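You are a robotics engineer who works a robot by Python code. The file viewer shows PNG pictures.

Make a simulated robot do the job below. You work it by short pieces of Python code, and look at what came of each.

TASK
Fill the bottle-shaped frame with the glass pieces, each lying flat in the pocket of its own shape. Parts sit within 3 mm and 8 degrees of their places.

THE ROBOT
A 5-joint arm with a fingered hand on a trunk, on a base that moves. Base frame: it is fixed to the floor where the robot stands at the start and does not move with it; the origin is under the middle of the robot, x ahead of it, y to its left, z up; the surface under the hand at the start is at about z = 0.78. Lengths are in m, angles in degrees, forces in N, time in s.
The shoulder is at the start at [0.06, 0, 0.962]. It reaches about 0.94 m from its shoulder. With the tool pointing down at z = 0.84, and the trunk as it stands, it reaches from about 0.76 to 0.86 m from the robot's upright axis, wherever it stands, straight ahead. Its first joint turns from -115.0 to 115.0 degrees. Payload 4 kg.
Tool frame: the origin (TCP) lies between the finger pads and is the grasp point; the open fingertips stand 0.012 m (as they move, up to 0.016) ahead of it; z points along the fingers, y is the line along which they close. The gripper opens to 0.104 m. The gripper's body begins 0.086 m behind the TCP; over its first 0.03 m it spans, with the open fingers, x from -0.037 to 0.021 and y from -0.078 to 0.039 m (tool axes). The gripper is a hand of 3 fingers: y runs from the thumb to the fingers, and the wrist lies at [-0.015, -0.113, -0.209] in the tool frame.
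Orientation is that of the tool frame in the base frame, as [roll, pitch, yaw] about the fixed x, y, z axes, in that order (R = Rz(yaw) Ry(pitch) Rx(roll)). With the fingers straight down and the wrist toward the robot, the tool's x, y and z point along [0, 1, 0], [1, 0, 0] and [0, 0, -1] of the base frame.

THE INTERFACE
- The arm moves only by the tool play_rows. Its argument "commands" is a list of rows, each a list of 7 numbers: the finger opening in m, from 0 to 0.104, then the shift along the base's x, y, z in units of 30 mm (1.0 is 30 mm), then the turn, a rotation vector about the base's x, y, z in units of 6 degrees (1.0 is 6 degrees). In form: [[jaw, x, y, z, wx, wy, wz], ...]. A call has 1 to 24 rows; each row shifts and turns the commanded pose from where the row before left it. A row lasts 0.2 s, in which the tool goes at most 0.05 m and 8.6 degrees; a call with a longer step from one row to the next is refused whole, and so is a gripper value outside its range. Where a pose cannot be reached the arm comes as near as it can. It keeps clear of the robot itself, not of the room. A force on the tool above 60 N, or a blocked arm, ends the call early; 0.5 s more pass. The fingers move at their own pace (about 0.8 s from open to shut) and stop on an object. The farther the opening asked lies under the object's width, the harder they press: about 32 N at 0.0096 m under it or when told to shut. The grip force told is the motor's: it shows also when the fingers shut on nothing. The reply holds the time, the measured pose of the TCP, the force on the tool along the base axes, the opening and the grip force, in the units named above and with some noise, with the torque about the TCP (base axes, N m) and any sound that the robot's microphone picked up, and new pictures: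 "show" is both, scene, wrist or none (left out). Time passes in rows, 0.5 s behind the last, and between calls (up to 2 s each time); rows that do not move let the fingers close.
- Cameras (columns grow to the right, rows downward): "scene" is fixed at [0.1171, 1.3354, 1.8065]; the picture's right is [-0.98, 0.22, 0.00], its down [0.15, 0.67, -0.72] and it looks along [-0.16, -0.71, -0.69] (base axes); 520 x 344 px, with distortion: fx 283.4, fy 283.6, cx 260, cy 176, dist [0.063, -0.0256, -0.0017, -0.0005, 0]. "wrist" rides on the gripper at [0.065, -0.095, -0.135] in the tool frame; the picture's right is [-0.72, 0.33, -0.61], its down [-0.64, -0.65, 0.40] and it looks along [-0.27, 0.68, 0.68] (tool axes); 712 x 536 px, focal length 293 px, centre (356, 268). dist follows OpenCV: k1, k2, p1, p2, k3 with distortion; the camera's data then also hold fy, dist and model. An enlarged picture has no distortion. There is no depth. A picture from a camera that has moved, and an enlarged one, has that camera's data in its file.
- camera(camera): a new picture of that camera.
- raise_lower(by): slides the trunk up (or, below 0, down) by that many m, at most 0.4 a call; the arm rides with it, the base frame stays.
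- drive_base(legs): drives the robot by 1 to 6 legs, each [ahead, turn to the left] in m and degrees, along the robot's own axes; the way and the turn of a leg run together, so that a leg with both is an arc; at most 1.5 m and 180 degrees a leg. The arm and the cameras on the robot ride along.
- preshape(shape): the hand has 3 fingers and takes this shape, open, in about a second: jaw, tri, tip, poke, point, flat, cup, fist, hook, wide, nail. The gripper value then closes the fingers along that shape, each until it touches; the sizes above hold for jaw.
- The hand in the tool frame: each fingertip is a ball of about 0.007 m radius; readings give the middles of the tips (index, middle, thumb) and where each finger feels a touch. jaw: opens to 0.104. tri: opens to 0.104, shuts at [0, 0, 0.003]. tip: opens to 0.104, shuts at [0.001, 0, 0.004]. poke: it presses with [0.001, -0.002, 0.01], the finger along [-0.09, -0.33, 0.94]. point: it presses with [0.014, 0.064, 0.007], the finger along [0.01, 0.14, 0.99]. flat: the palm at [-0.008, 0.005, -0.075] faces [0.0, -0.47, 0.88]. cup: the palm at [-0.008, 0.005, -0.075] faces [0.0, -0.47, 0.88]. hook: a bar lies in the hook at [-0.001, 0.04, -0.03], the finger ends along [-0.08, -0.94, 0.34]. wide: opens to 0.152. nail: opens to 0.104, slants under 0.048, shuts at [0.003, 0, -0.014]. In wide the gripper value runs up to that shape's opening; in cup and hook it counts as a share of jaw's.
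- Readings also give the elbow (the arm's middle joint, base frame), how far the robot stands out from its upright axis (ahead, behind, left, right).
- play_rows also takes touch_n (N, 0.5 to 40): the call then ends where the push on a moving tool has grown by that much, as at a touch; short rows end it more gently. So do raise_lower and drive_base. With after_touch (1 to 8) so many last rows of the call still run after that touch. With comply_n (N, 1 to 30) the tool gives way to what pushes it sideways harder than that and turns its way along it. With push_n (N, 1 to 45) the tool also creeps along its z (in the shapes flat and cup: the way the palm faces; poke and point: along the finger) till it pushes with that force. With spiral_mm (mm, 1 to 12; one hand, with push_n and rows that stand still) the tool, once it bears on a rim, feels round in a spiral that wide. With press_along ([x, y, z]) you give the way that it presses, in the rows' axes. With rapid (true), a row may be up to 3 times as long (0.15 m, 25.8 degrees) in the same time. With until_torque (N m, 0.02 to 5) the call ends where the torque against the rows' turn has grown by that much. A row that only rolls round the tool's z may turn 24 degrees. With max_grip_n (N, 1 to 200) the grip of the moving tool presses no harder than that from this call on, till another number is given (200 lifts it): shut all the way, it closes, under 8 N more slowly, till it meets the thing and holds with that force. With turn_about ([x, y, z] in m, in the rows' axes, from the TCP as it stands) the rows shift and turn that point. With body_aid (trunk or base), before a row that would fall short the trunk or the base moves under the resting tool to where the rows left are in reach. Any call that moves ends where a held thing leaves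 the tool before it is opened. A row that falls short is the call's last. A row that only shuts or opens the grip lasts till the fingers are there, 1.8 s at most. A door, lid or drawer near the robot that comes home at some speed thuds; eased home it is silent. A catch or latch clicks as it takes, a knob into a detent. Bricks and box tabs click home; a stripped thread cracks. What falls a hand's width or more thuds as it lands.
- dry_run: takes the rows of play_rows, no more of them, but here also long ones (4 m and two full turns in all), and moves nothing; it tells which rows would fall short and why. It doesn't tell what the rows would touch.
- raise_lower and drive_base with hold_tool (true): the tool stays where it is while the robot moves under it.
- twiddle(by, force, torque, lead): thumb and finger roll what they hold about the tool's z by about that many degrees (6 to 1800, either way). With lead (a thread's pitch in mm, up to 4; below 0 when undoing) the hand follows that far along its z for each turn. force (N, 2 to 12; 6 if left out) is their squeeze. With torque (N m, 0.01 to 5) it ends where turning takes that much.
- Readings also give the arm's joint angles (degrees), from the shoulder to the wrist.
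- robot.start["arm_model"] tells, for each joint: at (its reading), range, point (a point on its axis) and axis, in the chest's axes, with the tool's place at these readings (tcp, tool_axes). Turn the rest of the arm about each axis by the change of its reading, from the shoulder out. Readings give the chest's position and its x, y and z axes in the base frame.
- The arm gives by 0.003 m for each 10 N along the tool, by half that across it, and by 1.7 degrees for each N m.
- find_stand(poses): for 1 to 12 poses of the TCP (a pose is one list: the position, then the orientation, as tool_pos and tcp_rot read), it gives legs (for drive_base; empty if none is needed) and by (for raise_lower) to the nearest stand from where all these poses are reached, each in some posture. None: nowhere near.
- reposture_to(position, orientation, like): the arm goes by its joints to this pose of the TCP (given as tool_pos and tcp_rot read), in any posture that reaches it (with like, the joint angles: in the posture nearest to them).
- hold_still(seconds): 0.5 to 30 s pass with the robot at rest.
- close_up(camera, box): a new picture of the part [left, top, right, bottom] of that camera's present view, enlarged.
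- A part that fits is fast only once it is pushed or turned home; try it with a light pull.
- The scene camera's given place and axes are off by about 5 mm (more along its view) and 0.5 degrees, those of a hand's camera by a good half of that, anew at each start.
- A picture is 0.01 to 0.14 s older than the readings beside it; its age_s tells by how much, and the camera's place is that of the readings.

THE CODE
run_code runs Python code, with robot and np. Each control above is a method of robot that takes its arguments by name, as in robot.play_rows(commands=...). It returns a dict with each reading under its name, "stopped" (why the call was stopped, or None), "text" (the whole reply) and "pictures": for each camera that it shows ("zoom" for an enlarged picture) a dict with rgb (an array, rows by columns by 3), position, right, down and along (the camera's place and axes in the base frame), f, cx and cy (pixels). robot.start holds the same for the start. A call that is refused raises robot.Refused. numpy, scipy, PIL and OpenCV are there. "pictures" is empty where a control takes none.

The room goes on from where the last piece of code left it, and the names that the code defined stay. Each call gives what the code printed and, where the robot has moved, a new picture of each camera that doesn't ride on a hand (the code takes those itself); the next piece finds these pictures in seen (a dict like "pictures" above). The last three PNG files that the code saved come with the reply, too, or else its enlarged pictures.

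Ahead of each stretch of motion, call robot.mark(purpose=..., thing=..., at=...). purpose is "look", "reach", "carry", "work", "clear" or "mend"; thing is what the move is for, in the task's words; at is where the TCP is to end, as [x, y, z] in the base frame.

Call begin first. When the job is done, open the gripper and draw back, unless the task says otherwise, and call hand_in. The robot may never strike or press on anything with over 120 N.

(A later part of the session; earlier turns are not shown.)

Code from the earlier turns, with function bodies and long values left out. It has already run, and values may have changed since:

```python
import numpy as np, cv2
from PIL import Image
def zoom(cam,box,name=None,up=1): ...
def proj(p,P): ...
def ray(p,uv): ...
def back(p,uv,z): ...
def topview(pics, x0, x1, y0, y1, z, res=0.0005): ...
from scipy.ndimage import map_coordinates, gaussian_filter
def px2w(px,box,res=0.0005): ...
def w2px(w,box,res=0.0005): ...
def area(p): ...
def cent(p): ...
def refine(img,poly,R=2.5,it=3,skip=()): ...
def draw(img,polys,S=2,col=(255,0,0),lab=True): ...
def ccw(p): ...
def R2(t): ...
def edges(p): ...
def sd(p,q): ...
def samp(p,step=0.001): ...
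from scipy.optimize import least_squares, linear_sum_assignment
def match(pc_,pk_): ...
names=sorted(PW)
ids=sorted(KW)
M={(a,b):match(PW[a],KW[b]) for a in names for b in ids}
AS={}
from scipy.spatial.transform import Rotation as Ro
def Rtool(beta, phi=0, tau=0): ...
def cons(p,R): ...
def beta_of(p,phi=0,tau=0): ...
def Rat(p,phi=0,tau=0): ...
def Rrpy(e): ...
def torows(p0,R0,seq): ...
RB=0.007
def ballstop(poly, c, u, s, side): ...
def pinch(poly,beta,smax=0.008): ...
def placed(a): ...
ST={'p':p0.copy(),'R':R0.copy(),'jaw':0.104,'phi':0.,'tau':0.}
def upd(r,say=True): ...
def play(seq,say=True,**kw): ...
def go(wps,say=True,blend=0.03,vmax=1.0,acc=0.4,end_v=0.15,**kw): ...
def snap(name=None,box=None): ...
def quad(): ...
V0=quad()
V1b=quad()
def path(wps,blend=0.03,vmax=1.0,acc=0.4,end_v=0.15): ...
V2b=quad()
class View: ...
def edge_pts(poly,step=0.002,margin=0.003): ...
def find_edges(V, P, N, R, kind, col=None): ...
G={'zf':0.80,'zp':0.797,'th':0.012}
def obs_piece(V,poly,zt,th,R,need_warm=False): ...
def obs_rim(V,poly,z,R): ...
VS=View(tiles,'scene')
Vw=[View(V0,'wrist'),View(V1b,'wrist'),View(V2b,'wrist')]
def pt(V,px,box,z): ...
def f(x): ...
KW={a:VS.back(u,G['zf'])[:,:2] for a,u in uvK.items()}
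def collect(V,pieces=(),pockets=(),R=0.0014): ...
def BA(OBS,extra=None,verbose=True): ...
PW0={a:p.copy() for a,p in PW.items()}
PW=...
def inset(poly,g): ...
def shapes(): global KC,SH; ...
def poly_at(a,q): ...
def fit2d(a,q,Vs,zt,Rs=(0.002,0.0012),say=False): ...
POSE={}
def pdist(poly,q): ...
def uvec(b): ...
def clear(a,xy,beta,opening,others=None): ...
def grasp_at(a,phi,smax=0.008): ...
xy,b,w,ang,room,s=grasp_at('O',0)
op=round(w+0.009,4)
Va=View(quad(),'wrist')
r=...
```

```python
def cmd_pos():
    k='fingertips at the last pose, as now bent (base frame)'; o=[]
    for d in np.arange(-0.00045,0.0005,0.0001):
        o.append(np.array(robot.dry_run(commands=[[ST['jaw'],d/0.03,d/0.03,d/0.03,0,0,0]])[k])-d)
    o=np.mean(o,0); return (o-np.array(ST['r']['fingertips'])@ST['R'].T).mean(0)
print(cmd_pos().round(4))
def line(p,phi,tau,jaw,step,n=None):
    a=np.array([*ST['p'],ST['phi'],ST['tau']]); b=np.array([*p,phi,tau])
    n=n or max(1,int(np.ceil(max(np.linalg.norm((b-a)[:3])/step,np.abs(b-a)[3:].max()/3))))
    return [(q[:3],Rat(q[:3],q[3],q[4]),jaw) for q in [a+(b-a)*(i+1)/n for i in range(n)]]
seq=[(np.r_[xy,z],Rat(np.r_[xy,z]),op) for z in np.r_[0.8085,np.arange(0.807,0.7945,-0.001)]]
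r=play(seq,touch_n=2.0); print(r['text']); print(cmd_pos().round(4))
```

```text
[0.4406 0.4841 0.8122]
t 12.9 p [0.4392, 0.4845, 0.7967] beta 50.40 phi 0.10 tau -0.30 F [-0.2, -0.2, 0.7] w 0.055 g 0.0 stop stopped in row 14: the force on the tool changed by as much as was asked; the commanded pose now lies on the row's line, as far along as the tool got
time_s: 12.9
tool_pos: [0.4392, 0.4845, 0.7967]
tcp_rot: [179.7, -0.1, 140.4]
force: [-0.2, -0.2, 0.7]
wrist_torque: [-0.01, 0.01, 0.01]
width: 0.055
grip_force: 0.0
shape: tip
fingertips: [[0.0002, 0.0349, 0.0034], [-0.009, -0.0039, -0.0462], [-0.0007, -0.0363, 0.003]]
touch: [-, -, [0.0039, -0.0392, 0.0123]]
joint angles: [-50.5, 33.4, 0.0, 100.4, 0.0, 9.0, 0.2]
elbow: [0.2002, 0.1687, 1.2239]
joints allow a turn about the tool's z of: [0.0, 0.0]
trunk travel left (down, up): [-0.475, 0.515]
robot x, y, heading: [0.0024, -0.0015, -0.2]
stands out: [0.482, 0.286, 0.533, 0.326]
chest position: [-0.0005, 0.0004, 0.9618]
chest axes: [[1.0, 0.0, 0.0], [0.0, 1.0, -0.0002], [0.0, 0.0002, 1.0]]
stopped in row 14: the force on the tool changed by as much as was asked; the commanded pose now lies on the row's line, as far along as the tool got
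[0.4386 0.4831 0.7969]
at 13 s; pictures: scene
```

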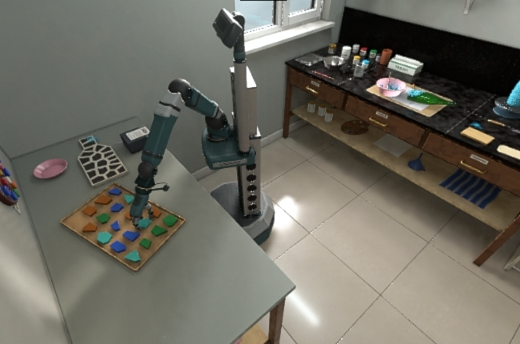

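```python
def szoom(P,half=0.06,name=None,up=2):
    s=robot.start['pictures']['scene']; uv=proj(s,P); h=max(26,half*283/np.linalg.norm(P-s['position']))
    z=zoom('scene',[uv[0]-1.5*h,uv[1]-h,uv[0]+1.5*h,uv[1]+h])
    if name: Image.fromarray(cv2.resize(z['rgb'],None,fx=up,fy=up,interpolation=cv2.INTER_CUBIC)).save(name)
    return z
def mark3(V,t,Ps,rad=0.007,S=1,im=None):
    im=cv2.resize(t['rgb'],None,fx=S,fy=S,interpolation=cv2.INTER_CUBIC) if im is None else im
    for P in Ps:
        uv=V.uv(P); u=np.array([t['cx'],t['cy']])+t['f']*uv
        cv2.circle(im,tuple(int(v) for v in u*S*16),int(16*max(2,S*t['f']*rad/np.linalg.norm(P-V.pose()[0]))),(255,0,0),1,cv2.LINE_AA,4)
    return im
def tipsW(): return [ST['p']+ST['R']@np.array(t) for t in ST['r']['fingertips']]
z=szoom(ST['p']+[0,0,0.02]); V=View([z],'scene')
Image.fromarray(mark3(V,z,tipsW(),S=3)[200:900,400:1200]).save('a.png')
z=snap(box=[250,240,430,440]); V=View([z],'wrist')
im=mark3(V,z,tipsW(),S=1.5); im=mark3(V,z,[ST['p']+ST['R']@np.array([0.0039,-0.0392,0.0123])],0,1.5,im); Image.fromarray(im).save('b.png')
Vb=View(quad(),'wrist'); print(fit2d('O',POSE['O'],[Vb],G['zp'],say=True))
```

```text
O [ 0.4426  0.482  47.7613] (28, 0.89, 0.12, [0, 1, 3, 4, 5])
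(array([ 0.44257251,  0.48204851, 47.76130322]), (28, 0.89, 0.12, [0, 1, 3, 4, 5]))
at 13 s; pictures: a.png, b.png
```

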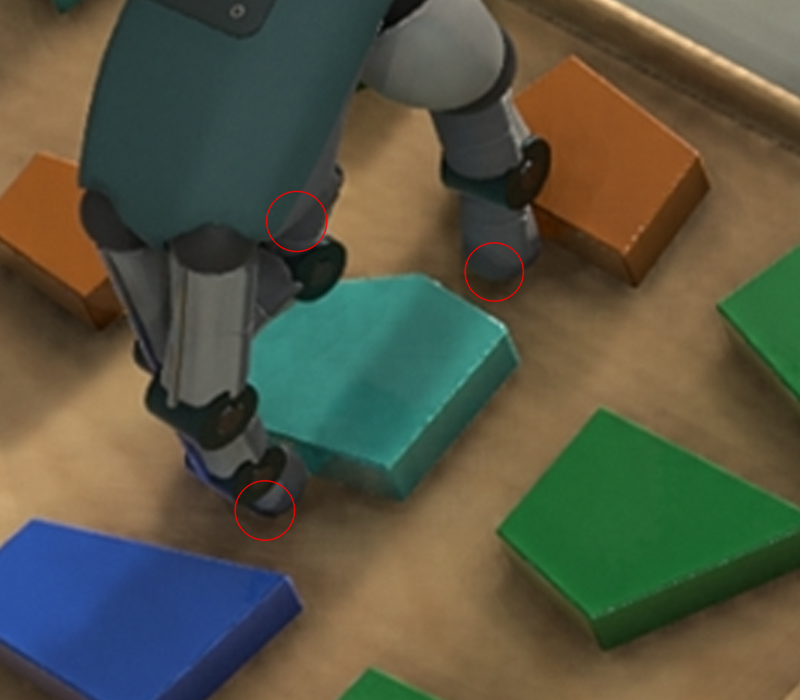

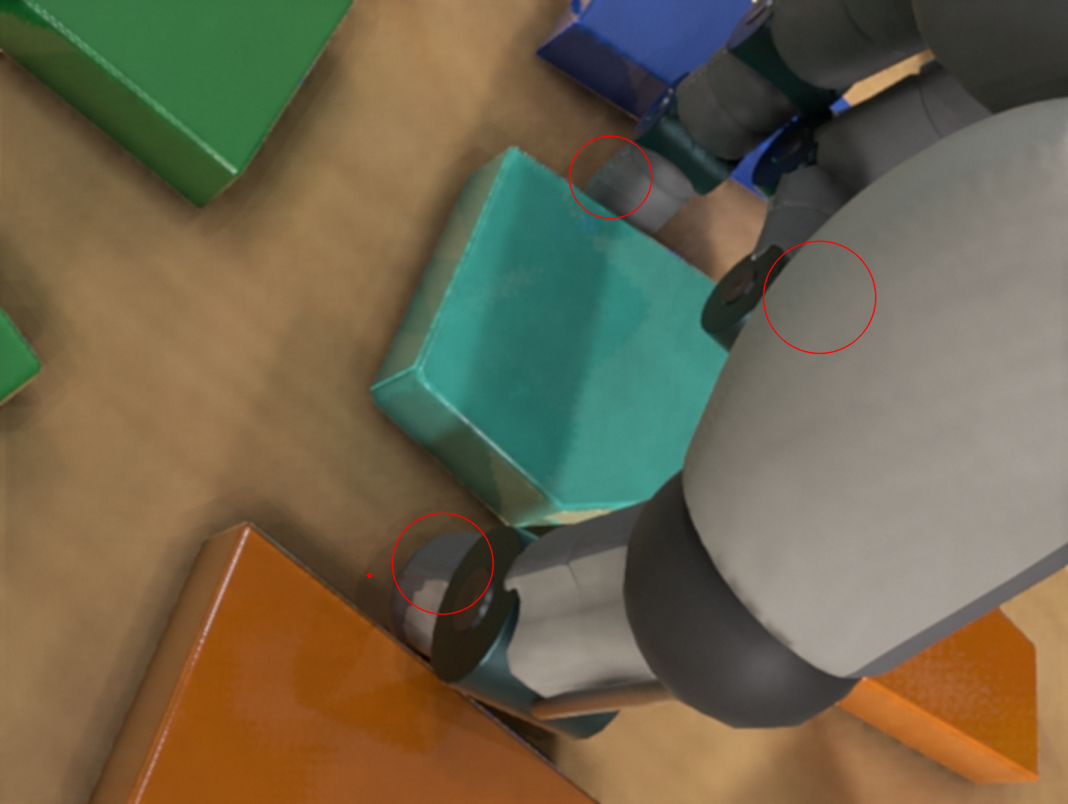

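```python
def find_edges(V,P,N,R,kind,col=None):
    oo=np.arange(-R-0.0018,R+0.00181,0.0001)
    c,ok=V.color(P[:,None]+oo[None,:,None]*N[:,None]); ok=ok.all(1)
    if kind=='rim': f=c.mean(-1)
    else:
        u=col/np.linalg.norm(col); f=np.linalg.norm(c-(c@u)[...,None]*u,axis=-1)
    f=gaussian_filter(f,(0,2)); g=f[:,8:]-f[:,:-8]; og=oo[4:-4]; m=np.abs(og)<=R
    k=np.argmax(np.where(m,g,-1e9),1); ar=np.arange(len(P)); gm=g[ar,k]
    w=np.clip(g-0.55*gm[:,None],0,None)*(np.abs(og[None]-og[k][:,None])<0.001); o=(w*og).sum(1)/np.maximum(w.sum(1),1e-9)
    ok&=(np.abs(og[k])<R-0.00015); di=17 if V.kind=='scene' else 11
    ci=c[ar,np.clip(k+4-di,0,len(oo)-1)]; co=c[ar,np.clip(k+4+11,0,len(oo)-1)]
    if kind=='rim': ok&=(gm>8)&(co.mean(-1)>105)&(co[:,0]>co[:,2])&(co[:,0]-co[:,2]<45)&(np.ptp(ci,axis=1)<35)
    else: ok&=(gm>3)&((ci@u)/np.maximum(np.linalg.norm(ci,axis=1),1)>0.96)
    return o,ok,co
Vs1=View([szoom(np.r_[0.44,0.48,0.8]) for i in range(3)],'scene')
for a in 'OQRL': print(POSE[a].round(4)); fit2d(a,POSE[a],[Vs1],G['zp'],say=True); fit2d(a,POSE[a],[Vb],G['zp'],say=True)
t=V1b[1]; t=V1b[3]
for nm,(V,tl) in zip('abc',[(Vw[1],V1b),(Vw[2],V2b),(Vw[0],V0)]):
    tp,tR,tips=V.tp,V.tR,V.tips
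    if tips is None: tips=robot.start['fingertips']
    P=tp+tR@np.array(tips[0]); uv=V.uv(P); t=tl[3] if nm!='c' else tl[2]
    im=mark3(V,t,[tp+tR@np.array(x) for x in tips],S=4); u=(np.array([t['cx'],t['cy']])+t['f']*uv)*4
    print(u/4); x0,y0=max(0,int(u[0])-250),max(0,int(u[1])-250); print(x0,y0)
    Image.fromarray(im[y0:y0+500,x0:x0+500]).save(nm+'.png')
```

```text
[ 0.4431  0.4838 45.3336]
O [ 0.4425  0.483  45.2077] (45, 0.93, 0.15, [0, 1, 4, 5])
O [ 0.4428  0.482  47.8423] (37, 0.86, 0.16, [0, 1, 4, 5])
[ 0.4004  0.4373 19.6672]
Q [ 0.3972  0.4343 21.0951] (50, 0.94, 0.08, [0, 1, 2, 3])
Q [ 0.4005  0.4373 20.0679] (19, 0.68, 0.08, [1, 2, 3])
[   0.3808    0.5378 -156.9609]
R [   0.3809    0.5378 -157.0359] (63, 0.98, 0.05, [1, 2, 3])
R [   0.3816    0.5355 -157.0325] (75, 1.0, 0.04, [0, 1, 2, 3])
[  0.488    0.537  110.2381]
L [  0.488    0.5371 110.1708] (56, 0.98, 0.06, [0, 1, 2, 3])
L [  0.4874   0.536  109.9542] (32, 0.84, 0.17, [1, 3])
[48.21708473 36.27087445]
0 0
[44.85205399 53.44647516]
0 0
[ 44.89637798 498.37462008]
0 1743
at 13 s; pictures: a.png, b.png, c.png
```

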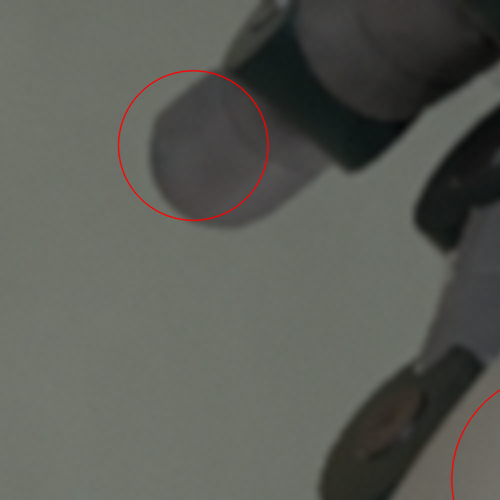

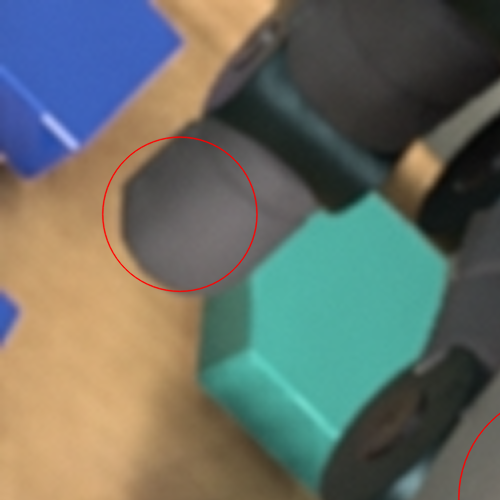

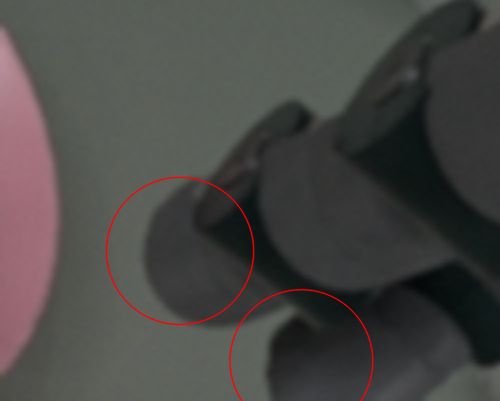

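```python
r=upd(robot.hold_still(seconds=0.5)); print(r['fingertips'],r.get('touch'))
Vb2=View(quad(),'wrist'); print(Vb.pos0,Vb2.pos0)
for a in names: PW0[a]=poly_at(a,POSE[a]); PW[a]=PW0[a].copy()
def ex(x): return np.array([(x[13]-x[14]-0.7862)/0.0006])
for it in range(2):
    OBS=collect(VS,names,ids)+collect(Vw[0],(),[1,2,3,4,5,6,7,8,9,10,11,12,13,15])+collect(Vw[1],'ABCDEFGHJ',[3,6,8,9,10,11,12,13,15,16,18])+collect(Vw[2],'ABFKLMNOPQRS')+collect(Va,'MNOQRSP')
    x=BA(OBS,ex); PW={a:p.copy() for a,p in PW0.items()}
print([(V.d*1000).round(2) for V in Vw+[Va]])
shapes()
for a in names:
    e,x=match(PW[a],KW[AS[a]]); th=-x[0]; q=np.r_[cent(PW[a])-R2(th)@x[1:3],np.degrees(th)]
    POSE[a],inf=fit2d(a,q,[VS],G['zp'],(0.002,0.0012)); print(a,'rms %.2f gap %.2f'%(e,x[3]*1000),q.round(4),POSE[a].round(4),inf)
for a in 'ORSN':
    for V in (Vb,Vb2): fit2d(a,POSE[a],[V],G['zp'],(0.003,0.002,0.0012),say=True)
```

```text
t 13.4 p [0.4392, 0.4845, 0.7967] beta 50.40 phi 0.10 tau -0.30 F [-0.1, 0.1, 1.1] w 0.0553 g 0.2 stop None
[[0.0002, 0.0349, 0.0034], [-0.009, -0.0039, -0.0462], [-0.0001, -0.0354, 0.0028]] [None, None, [0.0036, -0.0402, 0.0114]]
[0.3283 0.4498 0.9315] [0.3283 0.4498 0.9315]
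x [-1.2100e+00 -9.9000e-01  4.4700e+00  4.9000e-01  6.2600e+00 -1.1900e+00
  2.2500e+00  1.2900e+00  2.9800e+00 -3.1500e+00  1.1900e+00  3.8100e+00
  7.9940e+02  7.9834e+02  1.1980e+01] 
sd [1.23 1.26 0.78 1.9  1.49 1.8  3.31 1.15 3.53 0.74 1.91 1.9  0.64 0.61
 0.19] med res mm 0.078 5177
x [-1.2200e+00 -9.9000e-01  4.4900e+00  4.6000e-01  6.3700e+00 -1.1700e+00
  2.2700e+00  1.2800e+00  2.9100e+00 -3.1900e+00  1.1900e+00  3.8700e+00
  7.9939e+02  7.9831e+02  1.1950e+01] 
sd [1.23 1.26 0.78 1.88 1.49 1.8  3.31 1.16 3.51 0.75 1.91 1.89 0.64 0.61
 0.19] med res mm 0.079 5213
[array([ 0.06, -0.03, -0.03, -0.37,  0.62,  0.74]), array([-0.06,  0.04,  0.05,  0.04, -0.4 , -0.36]), array([ 0.01,  0.06,  0.1 ,  0.21,  0.28, -0.18]), array([-0.01, -0.08, -0.11,  0.14, -0.24, -0.25])]
A rms 0.11 gap 0.95 [  0.6797   0.3601 -68.1565] [  0.6799   0.3604 -68.2208] (65, 0.88, 0.12, [0, 1, 2, 3, 4])
B rms 0.09 gap 0.77 [  0.6316   0.306  113.8879] [  0.6317   0.3061 113.8003] (86, 0.99, 0.1, [0, 1, 2, 3])
C rms 0.19 gap 0.82 [  0.5871   0.2617 -67.1068] [  0.587    0.2618 -66.9911] (43, 1.0, 0.06, [0, 1, 2, 3])
D rms 0.07 gap 1.14 [  0.6615   0.4597 113.5808] [  0.6617   0.4596 113.7573] (65, 0.94, 0.06, [0, 1, 2, 3, 4])
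E rms 0.08 gap 0.85 [ 0.6154  0.4175 18.6501] [ 0.6146  0.4167 18.3436] (58, 0.74, 0.07, [0, 2, 3])
F rms 0.10 gap 0.86 [  0.5681   0.3666 112.4348] [  0.5682   0.3666 112.2199] (62, 1.0, 0.07, [0, 1, 2, 3, 4])
G rms 0.04 gap 1.05 [  0.52     0.3242 110.0499] [  0.5196   0.324  109.7662] (61, 0.97, 0.1, [0, 2, 3, 4])
H rms 0.15 gap 0.85 [  0.5575   0.4752 104.5957] [  0.5562   0.4739 104.2424] (33, 0.79, 0.06, [0, 1])
I rms 0.06 gap 0.84 [  0.5064   0.4308 -70.1426] [  0.5064   0.4308 -70.1967] (52, 0.98, 0.05, [0, 1, 2, 3])
J rms 0.16 gap 1.00 [ 0.5948  0.5253 36.3082] [ 0.5948  0.5252 36.0361] (56, 0.93, 0.11, [0, 1, 2, 3, 5])
K rms 0.45 gap 1.40 [  0.5331   0.5836 -44.0349] [  0.5337   0.5839 -43.7571] (63, 0.78, 0.17, [0, 1, 2, 3, 4])
L rms 0.19 gap 1.20 [  0.4901   0.5392 111.1116] [  0.49     0.5391 110.2821] (55, 1.0, 0.04, [0, 1, 2, 3])
M rms 0.44 gap 0.46 [ 0.4715  0.6457 57.5917] [ 0.4713  0.6453 57.7548] (51, 0.92, 0.12, [0, 3, 4])
N rms 0.13 gap 1.08 [   0.4299    0.5923 -157.0553] [   0.4295    0.5923 -156.8504] (40, 1.0, 0.07, [0, 1, 2, 3])
O rms 0.28 gap 0.80 [ 0.4448  0.4857 46.0202] [ 0.4448  0.4857 45.3512] (68, 1.0, 0.07, [0, 1, 3, 4, 5])
P rms 0.03 gap 0.88 [  0.4583   0.378  -73.6846] [  0.4584   0.378  -73.7125] (54, 0.98, 0.05, [0, 1, 2, 3])
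Q rms 0.06 gap 0.76 [ 0.4014  0.4388 19.3225] [ 0.4019  0.439  19.6632] (70, 1.0, 0.12, [0, 1, 2, 3])
R rms 0.07 gap 0.81 [   0.3824    0.5398 -156.9642] [   0.3823    0.5399 -156.9523] (63, 0.98, 0.03, [1, 2, 3])
S rms 0.13 gap 1.09 [   0.3345    0.4968 -162.2877] [   0.3347    0.4967 -162.2313] (60, 0.98, 0.07, [1, 2, 3, 4])
O [ 0.4448  0.4833 45.4829] (42, 0.71, 0.25, [0, 1, 4, 5])
O [ 0.4449  0.4832 45.2802] (44, 0.89, 0.15, [0, 1, 3, 4, 5])
R [   0.3833    0.538  -157.0219] (75, 1.0, 0.04, [0, 1, 2, 3])
R [   0.3834    0.5381 -157.0372] (75, 1.0, 0.04, [0, 1, 2, 3])
S [   0.3354    0.495  -162.0132] (72, 1.0, 0.09, [0, 1, 2, 3, 4])
S [   0.3355    0.495  -162.001 ] (72, 1.0, 0.09, [0, 1, 2, 3, 4])
N [   0.4309    0.5906 -157.2091] (48, 0.98, 0.09, [0, 1, 2, 3])
N [   0.4309    0.5907 -157.205 ] (48, 0.98, 0.08, [0, 1, 2, 3])
at 13 s; pictures: scene, 146_zoom.png, 147_zoom.png, 148_zoom.png
```

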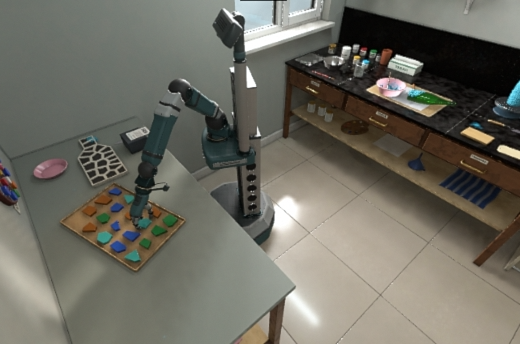

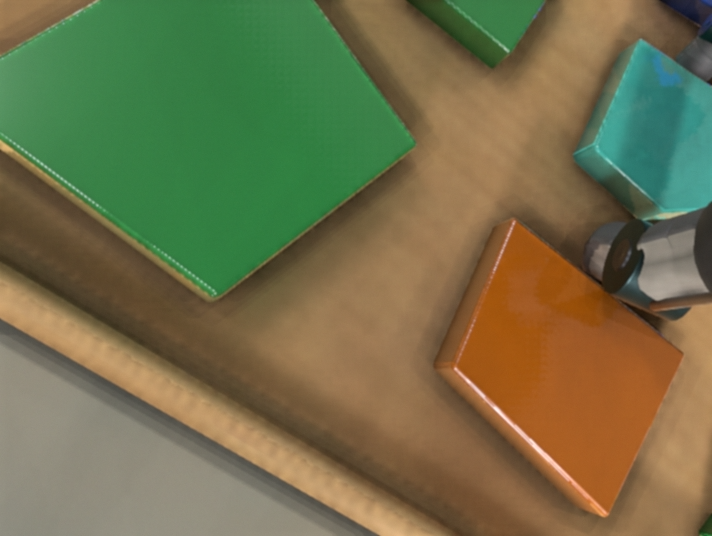

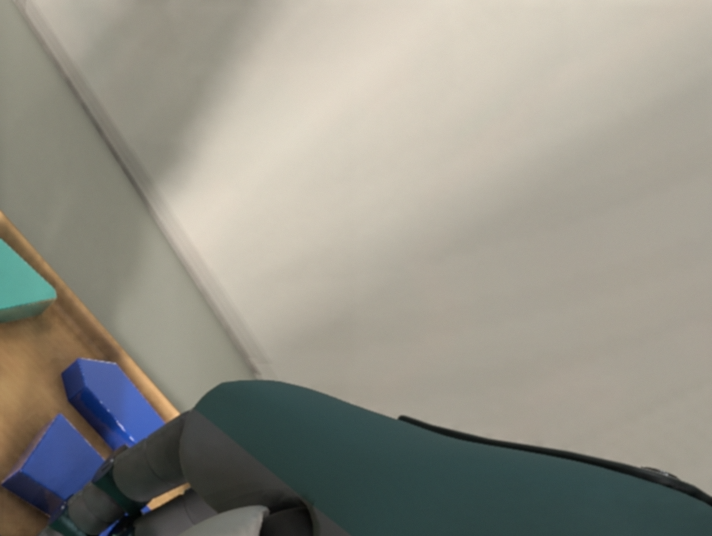

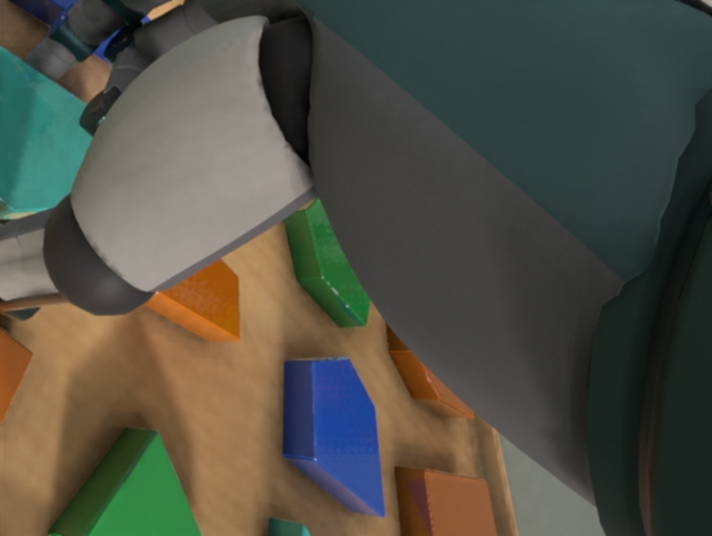

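```python
qO=np.array([0.4449,0.4832,45.3]); poly=poly_at('O',qO); c=cent(poly); u=uvec(50.2)
for s in np.arange(-0.004,0.0051,0.001): print(round(s,3),np.round(ballstop(poly,c,u,s,1),4),np.round(ballstop(poly,c,u,s,-1),4))
G['floor']=G['zp']-G['th']
xy=c-0.0013*u+0.0*uvec(140.2); print(xy)
robot.mark(purpose='reach',thing='glass piece (teal hexagon)',at=[*xy,0.7992])
P=np.r_[xy,0.7992]
r=play([(P,Rat(P),op),(P,Rat(P),op),(P,Rat(P),0.0)],max_grip_n=8); print(r['text'])
z=snap('a.png',[230,220,450,440]); szoom(ST['p']+[0,0,0.02],name='b.png')
```

```text
-0.004 [0.0296 8.6157 0.0131] [ 0.0318 -3.6155  0.    ]
-0.003 [0.0295 8.6157 0.0142] [0.0318 4.5769 0.    ]
-0.002 [0.0293 8.6157 0.0152] [3.1700e-02 5.3889e+00 9.0000e-04]
-0.001 [0.0292 8.6157 0.0162] [3.1600e-02 5.3889e+00 1.9000e-03]
0.0 [0.029  8.6157 0.0172] [3.1500e-02 5.3889e+00 2.9000e-03]
0.001 [0.0288 8.6157 0.0182] [3.1400e-02 5.3889e+00 3.9000e-03]
0.002 [0.0287 8.6157 0.0192] [3.1300e-02 5.3889e+00 4.9000e-03]
0.003 [0.0285 8.6157 0.0202] [0.0312 5.3889 0.0059]
0.004 [0.0284 8.6157 0.0212] [0.0311 5.3889 0.0069]
0.005 [0.0282 8.6157 0.0222] [0.0311 5.3889 0.0079]
[0.44408013 0.48216413]
t 15.2 p [0.4442, 0.481, 0.7982] beta 50.00 phi -0.10 tau 0.20 F [-0.9, 0.2, 0.3] w 0.0436 g 7.9 stop None
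time_s: 15.2
tool_pos: [0.4442, 0.481, 0.7982]
tcp_rot: [-179.8, 0.1, 140.0]
force: [-0.9, 0.2, 0.3]
mean force: [0.14, -0.16, -0.34]
wrist_torque: [0.02, 0.0, -0.02]
width: 0.0436
grip_force: 7.9
shape: tip
fingertips: [[0.0012, 0.0283, 0.0043], [-0.0099, -0.0028, -0.051], [0.0, -0.0298, 0.0031]]
touch: [[-0.0016, 0.024, 0.0038], -, [-0.0015, -0.0239, 0.0034]]
joint angles: [-49.9, 33.5, 0.0, 99.8, 0.0, 10.0, 0.0]
elbow: [0.1988, 0.1674, 1.2252]
joints allow a turn about the tool's z of: [0.0, 0.0]
trunk travel left (down, up): [-0.475, 0.515]
robot x, y, heading: [0.0024, -0.0015, -0.2]
stands out: [0.488, 0.286, 0.527, 0.326]
chest position: [-0.0005, 0.0004, 0.9618]
chest axes: [[1.0, 0.0, -0.0001], [0.0, 1.0, -0.0003], [0.0001, 0.0003, 1.0]]
at 15 s; pictures: scene, a.png, b.png
```

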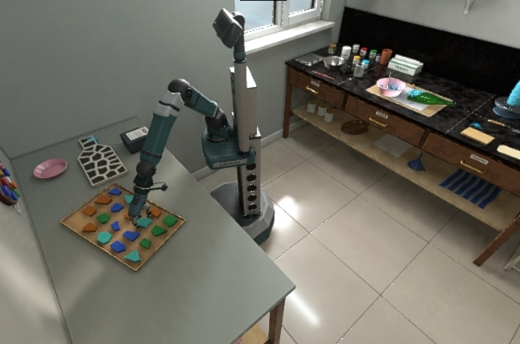

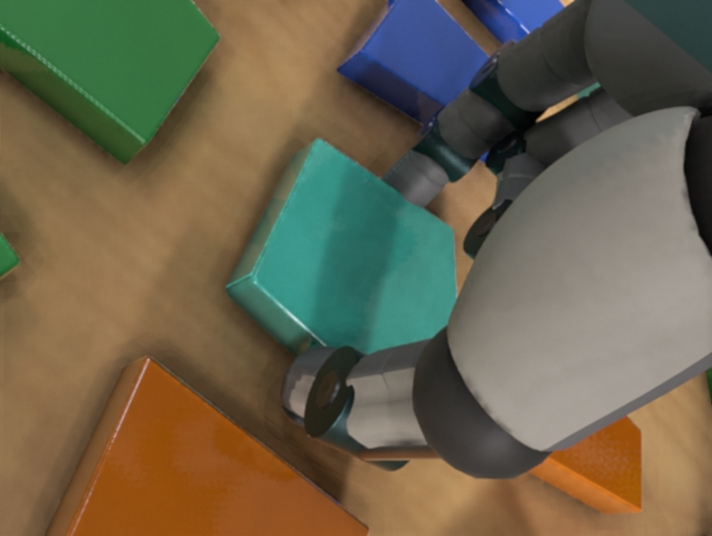

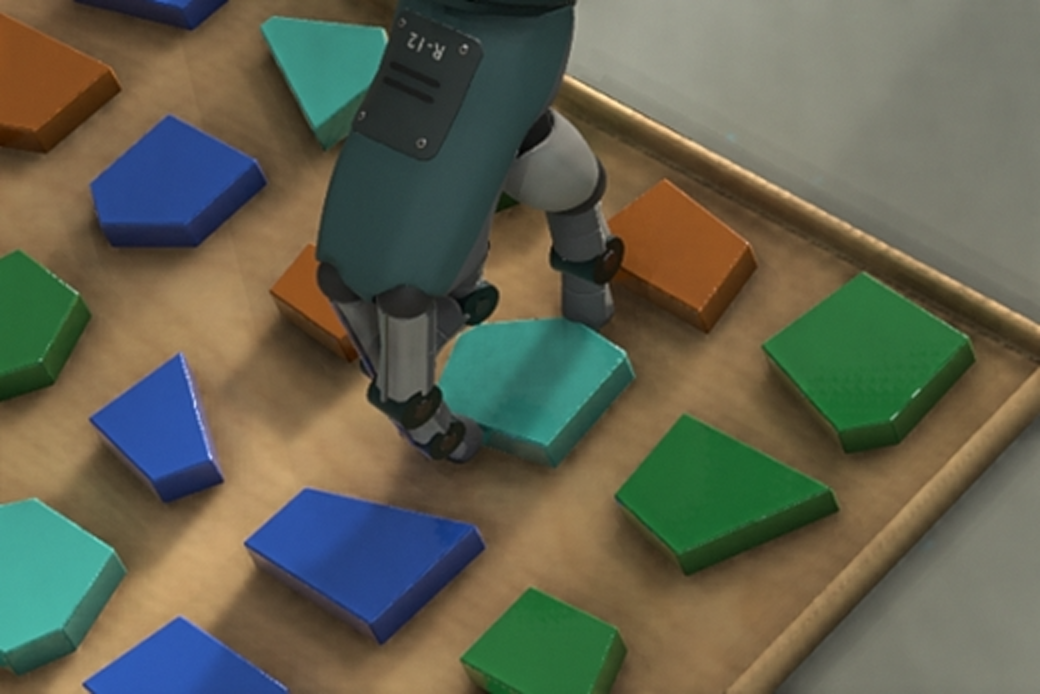

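```python
allV=[Vw[1],Vw[2],Va,Vb2]
print([ (V.tR.T@(V.pos0-V.tp)*1000).round(2) for V in allV])
MP=np.mean([V.tR.T@(V.pos0-V.tp) for V in allV],0); MR=Ro.from_matrix([V.tR.T@V.R0 for V in allV]).mean().as_matrix()
def toolpose(V):
    # true tool pose behind a (localized) wrist view
    R=V.R0@Ro.from_rotvec(V.d[3:]).as_matrix(); p=V.pos0+V.R0@V.d[:3]
    Rt=R@MR.T; return p-Rt@MP,Rt
def T2(q,zt): return (np.r_[q[:2],zt],Ro.from_euler('z',q[2],degrees=True).as_matrix())
def hidden(o,P,prisms):
    h=np.zeros(len(P),bool)
    for poly,(p,R) in prisms:
        t,n,d,L=edges(poly); N=np.r_[np.c_[n,np.zeros(len(n))],[[0,0,1],[0,0,-1]]]; Dd=np.r_[d+0.0015,0.0005,G['th']]
        a=(P-p)@R; b=(o-p)@R-a; a=a+b*0.004
        num=Dd-a@N.T; den=b@N.T; tt=num/np.where(np.abs(den)<1e-12,1e-12,den)
        lo=np.maximum(np.where(den<0,tt,-9).max(1),0); hi=np.minimum(np.where(den>0,tt,9).min(1),1); h|=lo<hi
    return h
COL={}
def obs3(V,a,T,R,prisms=()):
    p,Rm=T; poly=SH[a]; idx,q,n=edge_pts(poly,0.0015,0.002); o_=(V.pose()[0]-p)@Rm
    near=((o_[:2]-q)*n).sum(1)>0; zz=np.where(near,-G['th'],0.)
    P=np.c_[q,zz]@Rm.T+p; N=np.c_[n,0*zz]@Rm.T
    cols,okc=V.color(np.c_[q*0.6,0*zz]@Rm.T+p); k=okc&(np.ptp(cols,axis=1)/np.maximum(cols.max(1),1)>0.33)
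    if a in COL: k&=(cols@COL[a])/np.maximum(np.linalg.norm(cols,axis=1),1)>0.95
    if k.sum()<5: return None
    o,ok,co=find_edges(V,P,N,R,'piece',np.median(cols[k],0))
    if prisms: ok&=~hidden(V.pose()[0],P,prisms)
    if ok.sum()<2: return None
    t,nn,d,L=edges(poly); i=idx[ok]
    return V.uv(P+o[:,None]*N)[ok],nn[i],d[i],zz[ok],i
def res3(o,Rc,ob,T):
    uv,n,d,zz,i=ob; p,Rm=T; r=np.c_[uv,np.ones(len(uv))]@Rc.T@Rm; oo=(o-p)@Rm
    Q=oo+r*((zz-oo[2])/r[:,2])[:,None]; return (Q[:,:2]*n).sum(1)-d
for a in names:
    c=VS.color(np.r_[POSE[a][:2],G['zp']][None])[0][0]; COL[a]=c/np.linalg.norm(c)
def fit3d(a,T,Vs,sig=(0.005,0.005,0.001,0.03,0.03,0.2),Rs=(0.003,0.0018,0.0012),prisms=(),say=True):
    p0_,R0_=T; x=np.zeros(6); sig=np.array(sig)
    mk=lambda x:(p0_+x[:3],Ro.from_rotvec(x[3:]).as_matrix()@R0_)
    for R in Rs:
        O=[(V.pose(),obs3(V,a,mk(x),R,prisms)) for V in Vs]; O=[o for o in O if o[1] is not None]
        if not O: print('no edges',a); return T,None
        w=None
        for it in range(4):
            rr=lambda x: np.concatenate([res3(*c,ob,mk(x)) for c,ob in O])
            w=1/np.sqrt(1+(rr(x)/(R/3 if it<2 else 0.0003))**2)
            x=least_squares(lambda x:np.r_[rr(x)*w/0.0006,x/sig],x,x_scale=np.r_[[1e-3]*3,[0.03]*3],max_nfev=5).x
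    e=rr(x); I=np.concatenate([ob[4] for c,ob in O]); g=np.abs(e)<0.0004
    info=(len(e),round(float(g.mean()),2),np.bincount(I[g],minlength=len(SH[a])).tolist())
    if say: print(' fit',a,descr(mk(x)),info)
    return mk(x),info
def descr(T):
    e=Ro.from_matrix(T[1]).as_euler('zyx',degrees=True); return 'p %s yaw %.2f tilt x %.2f y %.2f'%(T[0].round(4),e[0],e[2],e[1])
REST={a:T2(POSE[a],G['zp']) for a in names}   # where each piece lies at rest
PLACED=[]
def prisms(but=None): return [(SH[b],REST[b]) for b in names if b!=but and b in REST]
def localize(V,pockets=(),pieces=(),extra=(),Rs=(0.003,0.0018,0.0012),say=True):
    sg=np.r_[[0.0012]*3,[0.002]*3]
    for R in Rs:
        K=[];O=[]; pr=prisms()+list(extra); o_=V.pose()[0]
        for k in pockets:
            idx,q,n=edge_pts(KW[k]); P=np.c_[q,np.full(len(q),G['zf'])]; N=np.c_[n,np.zeros(len(n))]
            o,ok,co=find_edges(V,P,N,R,'rim'); ok&=~hidden(o_,P+N*0.002,pr)
            if ok.sum()>2: K.append(np.c_[V.uv(P+o[:,None]*N),n,(q*n).sum(1)][ok])
        for a in pieces:
            ob=obs3(V,a,REST[a],R,prisms(a)+list(extra))
            if ob is not None: O.append((ob,REST[a]))
        K=np.vstack(K) if K else np.zeros((0,5))
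        def rr(d):
            c=V.pose(None,d); o=[res3(*c,ob,T) for ob,T in O]
            return np.concatenate(o+[(V.back(K[:,:2],G['zf'],None,d)[:,:2]*K[:,2:4]).sum(1)-K[:,4]])
        for it in range(4):
            w=1/np.sqrt(1+(rr(V.d)/(R/3 if it<2 else 0.0003))**2)
            V.d=least_squares(lambda d:np.r_[rr(d)*w/0.0008,d/sg],V.d,x_scale=1e-3,max_nfev=5).x
    e=rr(V.d); p,Rt=toolpose(V)
    if say: print(' loc n',len(e),'in %.2f'%np.mean(np.abs(e)<0.0004),'true-read mm',((p-V.tp)*1000).round(2),'deg',np.degrees(Ro.from_matrix(Rt@V.tR.T).as_rotvec()).round(2))
    return p,Rt
def wview(): return View([snap(box=b) for b in ([0,0,372,280],[0,256,372,536],[340,256,712,536],[215,215,455,396],[215,300,455,481])],'wrist')
def sview(P,n=2): return View([szoom(P) for i in range(n)],'scene')
def overlay(V,t,objs,name=None,S=1.5,pockets=()):
    im=cv2.resize(t['rgb'],None,fx=S,fy=S,interpolation=cv2.INTER_CUBIC)
    def pl(P,c):
        u=(np.array([t['cx'],t['cy']])+t['f']*V.uv(P))*S-0.5
        if np.abs(u).max()<5000: cv2.polylines(im,[np.round(u*16).astype(np.int32)],True,c,1,cv2.LINE_AA,4)
    for a,(p,R) in objs:
        for z,c in ((0,(255,0,0)),(-G['th'],(255,160,160))): pl(np.c_[SH[a],np.full(len(SH[a]),z)]@R.T+p,c)
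    for k in pockets: pl(np.c_[KW[k],np.full(len(KW[k]),G['zf'])],(255,255,0))
    if name: Image.fromarray(im).save(name)
    return im
V=wview(); tp,tR=localize(V,pieces='RSNLK')
Vs=sview(ST['p'])
T,_=fit3d('O',REST['O'],[V]); T,_=fit3d('O',T,[V,Vs])
REST['Q'],_=fit3d('Q',T2([0.3987,0.436,21.1],G['zp']),[V,Vs],sig=(0.005,0.005,1e-4,1e-3,1e-3,0.2))
HELD=('O',tR.T@(T[0]-tp),tR.T@T[1]); print(HELD[1]); del REST['O']
overlay(V,V.tiles[3],[('O',T)],'a.png')
```

```text
[array([  64.44,  -95.08, -134.21]), array([  65.65,  -94.38, -134.82]), array([  65.78,  -95.25, -134.37]), array([  63.57,  -96.72, -135.2 ])]
 loc n 344 in 0.83 true-read mm [-0.2   0.16 -0.11] deg [ 0.03  0.12 -0.09]
 fit O p [0.446  0.4863 0.7975] yaw 44.34 tilt x 0.96 y 2.38 (40, 0.75, [4, 8, 0, 12, 0, 6])
 fit O p [0.4468 0.4868 0.7974] yaw 42.44 tilt x 0.15 y 3.90 (74, 0.66, [4, 6, 0, 13, 0, 26])
 fit Q p [0.3984 0.436  0.7983] yaw 20.48 tilt x -0.00 y 0.00 (185, 0.74, [14, 31, 61, 31])
[0.00150934 0.00616036 0.00071645]
at 15 s; pictures: a.png
```

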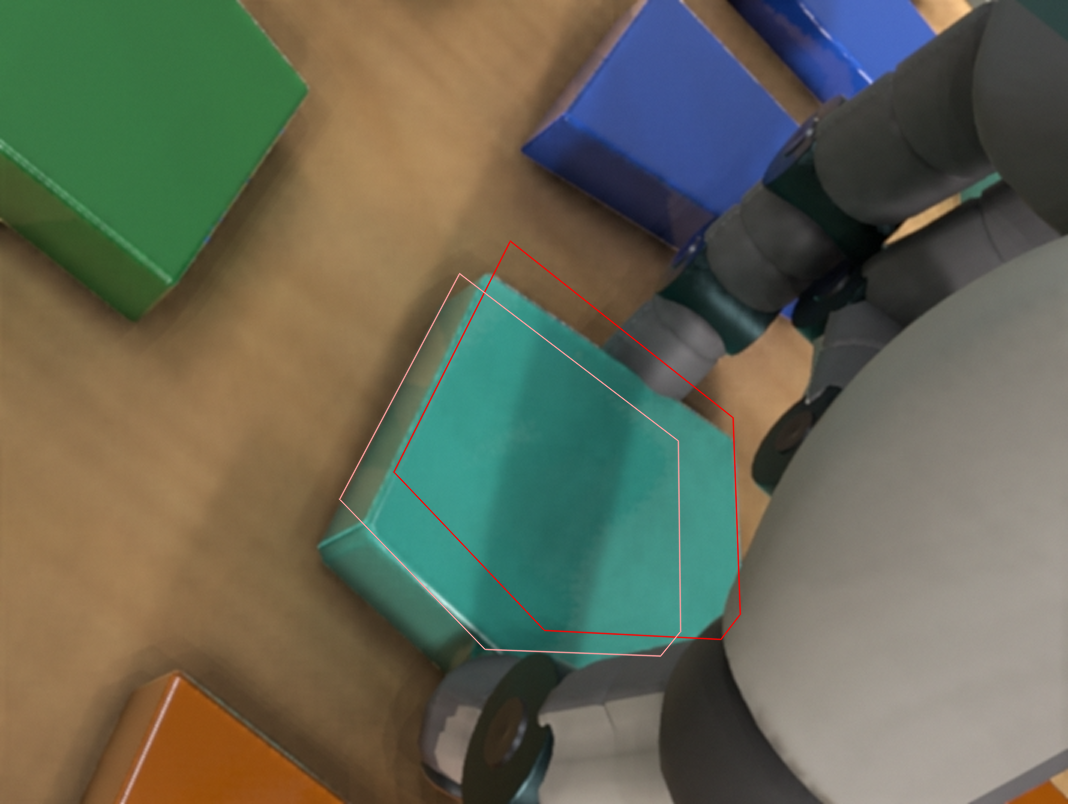

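```python
print([np.degrees(Ro.from_matrix((V_.tR.T@V_.R0)@MR.T).as_rotvec()).round(2) for V_ in allV+[V]],(V.tR.T@(V.pos0-V.tp)*1000).round(2))
def coarse(a,T,Vs,rng=0.008,ang=12,step=0.001,astep=2):
    # search shift and turn in the piece's own plane
    p,Rm=T; res=0.0005; H=0.055+rng; g=np.arange(-H,H,res); X,Y=np.meshgrid(g,g,indexing='ij')
    Ls=[]
    for V in Vs:
        c,ok=V.color(np.stack([X,Y,0*X],-1)@Rm.T+p); nr=np.maximum(np.linalg.norm(c,axis=-1),1)
        an=np.degrees(np.arccos(np.clip((c@COL[a])/nr,-1,1))); warm=COL[a][0]>0.7
        L=np.clip(((12.5 if warm else 21)-an)/(4 if warm else 6),0,1)*ok*(nr>25)
        Ls.append((gaussian_filter(L,0.8),(V.pose()[0]-p)@Rm))
    idx,q,n=edge_pts(SH[a],0.002,0.001); s=np.arange(-rng,rng+1e-9,step); S=np.stack(np.meshgrid(s,s,indexing='ij'),-1).reshape(-1,2); best=(-1,)
    for th in np.arange(-ang,ang+1e-9,astep):
        Rz=R2(np.radians(th)); qq=q@Rz.T; nn=n@Rz.T; sc=0
        for L,o in Ls:
            near=((o[:2]-qq)*nn).sum(1)>0; k=np.where(near,o[2]/(o[2]+G['th']),1.)[None,:,None]
            Q=o[:2]+(qq[None]+S[:,None]-o[:2])*k
            f=lambda Z:L[np.clip(np.round((Z[...,0]+H)/res).astype(int),0,len(g)-1),np.clip(np.round((Z[...,1]+H)/res).astype(int),0,len(g)-1)]
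            sc=sc+(f(Q-0.0012*nn)-f(Q+0.0012*nn)).mean(1)
        j=np.argmax(sc)
        if sc[j]>best[0]: best=(sc[j],S[j],th)
    return (p+Rm@np.r_[best[1],0],Rm@Ro.from_euler('z',best[2],degrees=True).as_matrix()),best[0]/len(Vs)
T0,sc=coarse('O',T2(POSE['O'],G['zp']),[V,Vs]); print(descr(T0),sc)
T,_=fit3d('O',T0,[V],Rs=(0.0018,0.0012)); T,_=fit3d('O',T0,[V,Vs],Rs=(0.0018,0.0012))
HELD=('O',tR.T@(T[0]-tp),tR.T@T[1]); print(HELD[1])
overlay(V,V.tiles[3],[('O',T)],'a.png'); _=overlay(Vs,Vs.tiles[0],[('O',T),('Q',REST['Q'])],'b.png',2.5)
```

```text
[array([-0.15,  0.01, -0.03]), array([ 0.05,  0.08, -0.04]), array([ 0.01, -0.03, -0.04]), array([ 0.09, -0.05,  0.12]), array([0.04, 0.02, 0.07])] [  64.48  -96.03 -134.38]
p [0.442  0.4814 0.7983] yaw 43.35 tilt x -0.00 y 0.00 0.6192485731901125
 fit O p [0.4422 0.4816 0.7986] yaw 43.91 tilt x 0.29 y -0.33 (60, 0.93, [12, 0, 0, 11, 25, 8])
 fit O p [0.4427 0.4817 0.7983] yaw 43.91 tilt x -0.19 y -0.13 (136, 0.91, [22, 15, 0, 23, 33, 31])
[ 0.00138027 -0.00040931 -0.00020097]
at 15 s; pictures: a.png, b.png
```

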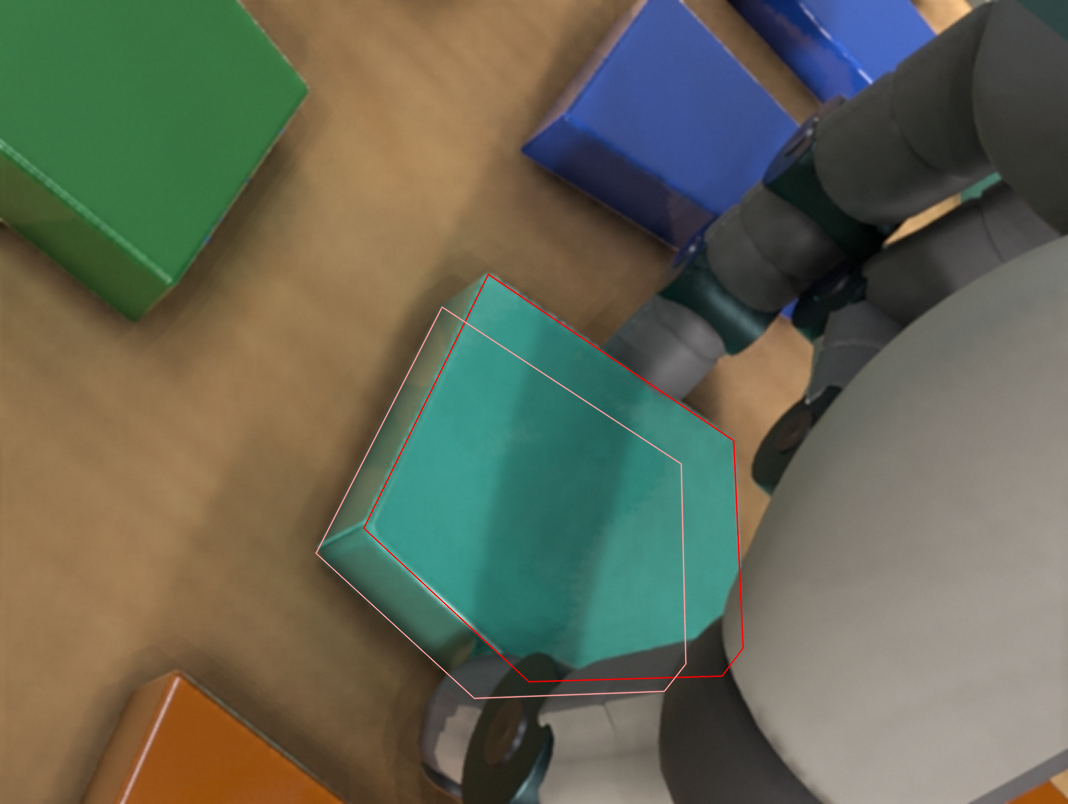

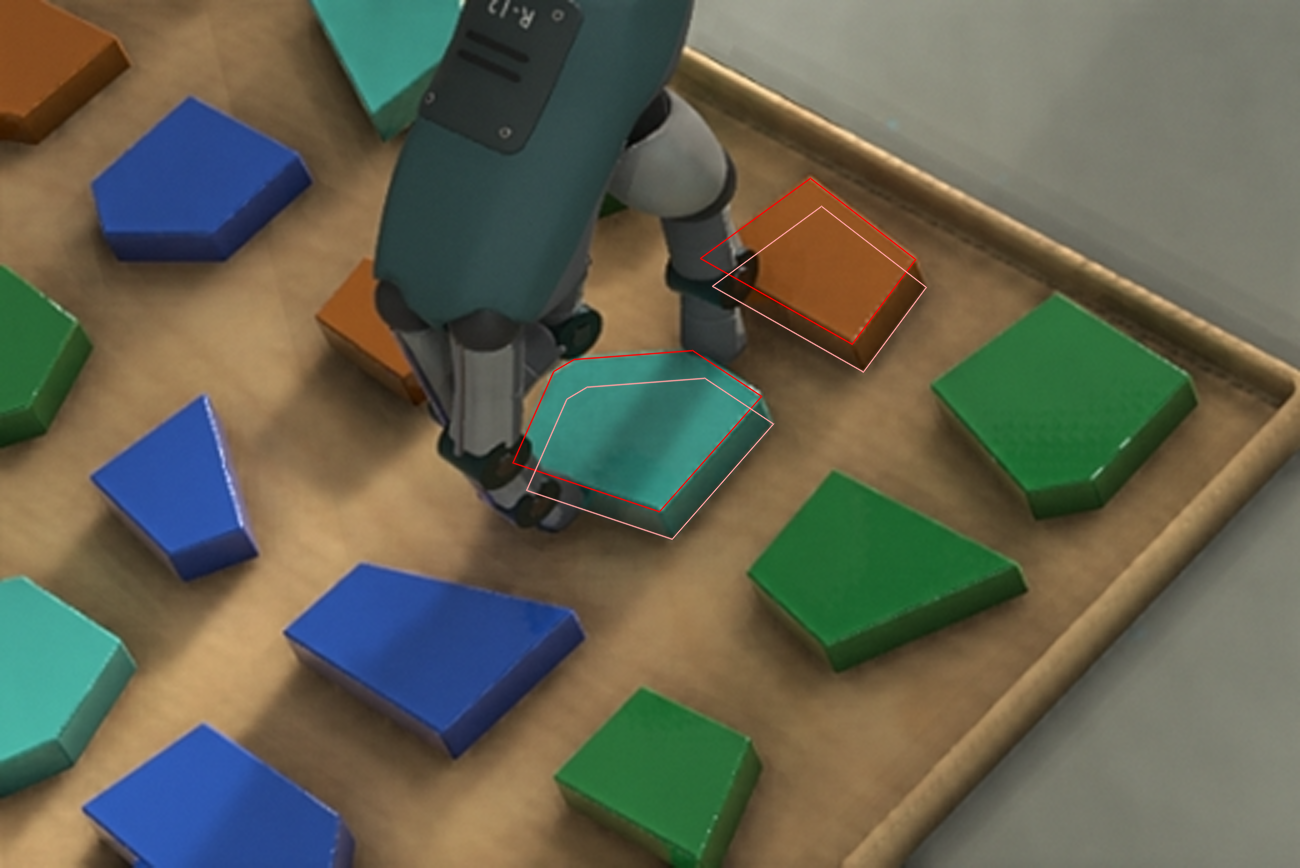

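```python
def heldT(p,R): return (p+R@HELD[1],R@HELD[2])
def yaw_of(R): return np.degrees(np.arctan2(R[1,0]-R[0,1],R[0,0]+R[1,1]))
def wrap(a): return (a+180)%360-180
def bottom(a,T): return np.c_[SH[a],np.full(len(SH[a]),-G['th'])]@T[1].T+T[0]
def aim(xy,yaw,zlow,phi=None):
    a=HELD[0]
    def f(x):
        R=Rat(x[:3],x[3],x[4]); T=heldT(x[:3],R); c=T[0]+T[1]@[0,0,-G['th']*0.75]
        return [(c[0]-xy[0])*1e3,(c[1]-xy[1])*1e3,(bottom(a,T)[:,2].min()-zlow)*1e3,wrap(yaw_of(T[1])-yaw) if phi is None else x[3]-phi,np.degrees(T[1][:2,2]@R[:2,1])]
    x=least_squares(f,[*xy,zlow+0.012,ST['phi'] if phi is None else phi,0],x_scale=[1e-3]*3+[1,1]).x
    return x
def lift(h=0.05):
    return (*ST['p'][:2],ST['p'][2]+h,ST['phi'],ST['tau'],ST['jaw'])
x=aim(KC[8],0,G['zf']+0.007); print(x.round(4),descr(heldT(x[:3],Rat(x[:3],x[3],x[4]))))
robot.mark(purpose='carry',thing='glass piece (teal hexagon)',at=[float(v) for v in x[:2]]+[0.806])
r=go([lift(0.05),(x[0],x[1],x[2]+0.035,x[3],x[4],0),(*x,0)],blend=0.03); print(r['fingertips'],r.get('touch'))
def look_held(pockets,save=True,pieces=(),scene=True,rng=0.004,ang=6,sig=(0.003,0.003,0.0007,0.03,0.03,0.1)):
    global HELD,V,Vs,TT
    a=HELD[0]; V=wview(); Tg=heldT(*toolpose(V))
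    tp,tR=localize(V,pockets,pieces,extra=[(SH[a],Tg)])
    Vs=sview(tp); vs=[V,Vs] if scene else [V]
    T0,sc=coarse(a,heldT(tp,tR),[V],rng,ang); T,info=fit3d(a,T0,vs,sig=sig,Rs=(0.0018,0.0012))
    new=(a,tR.T@(T[0]-tp),tR.T@T[1])
    print(' slip mm',((new[1]-HELD[1])*1000).round(2),'deg',np.degrees(Ro.from_matrix(new[2]@HELD[2].T).as_rotvec()).round(1),'score %.2f'%sc); HELD=new; TT=(tp,tR)
    B=bottom(a,T); t,n,d,L=edges(KW[AS[a]]); c=T[0]+T[1]@[0,0,-G['th']*0.75]
    print(' err mm',((c[:2]-KC[AS[a]])*1000).round(2),'yaw %.2f'%yaw_of(T[1]),'play',((d-(B[:,:2]@n.T).max(0))*1000).round(1),'bottom over rim',((B[:,2]-G['zf'])*1000).round(1))
    if save: overlay(V,V.tiles[3],[(a,T)],'a.png',1.2,pockets); overlay(Vs,Vs.tiles[0],[(a,T)],'b.png',2,pockets)
    return T
T=look_held(ids[:17])
```

```text
[ 0.6799  0.0329  0.8197 -3.0513  0.1923] p [0.6794 0.0342 0.8198] yaw -0.01 tilt x -3.27 y -0.34
t 18.6 p [0.6776, 0.0302, 0.8211] beta 5.88 phi -3.10 tau 0.30 F [-0.3, -1.2, -0.2] w 0.042 g 8.0 stop None
   off mm [-2.3 -2.7  1.4]
[[0.0012, 0.0283, 0.0043], [-0.009, -0.0037, -0.0588], [-0.0004, -0.029, 0.002]] [[-0.0012, 0.0239, 0.0037], None, [-0.0005, -0.0239, 0.003]]
 loc n 730 in 0.99 true-read mm [ 0.93 -0.31 -1.86] deg [-0.03 -0.08  0.01]
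 fit O p [0.6782 0.0318 0.8199] yaw -0.22 tilt x -2.49 y 1.82 (147, 0.58, [12, 10, 2, 14, 19, 28])
 slip mm [ 0.49  0.29 -0.56] deg [2.  1.1 0.1] score 0.53
 err mm [-1.5  -2.29] yaw -0.26 play [-0.6 -1.8 -1.7 -0.3  3.   3. ] bottom over rim [ 8.4  9.6 10.   9.9  8.4  6.9]
at 19 s; pictures: scene, a.png, b.png
```

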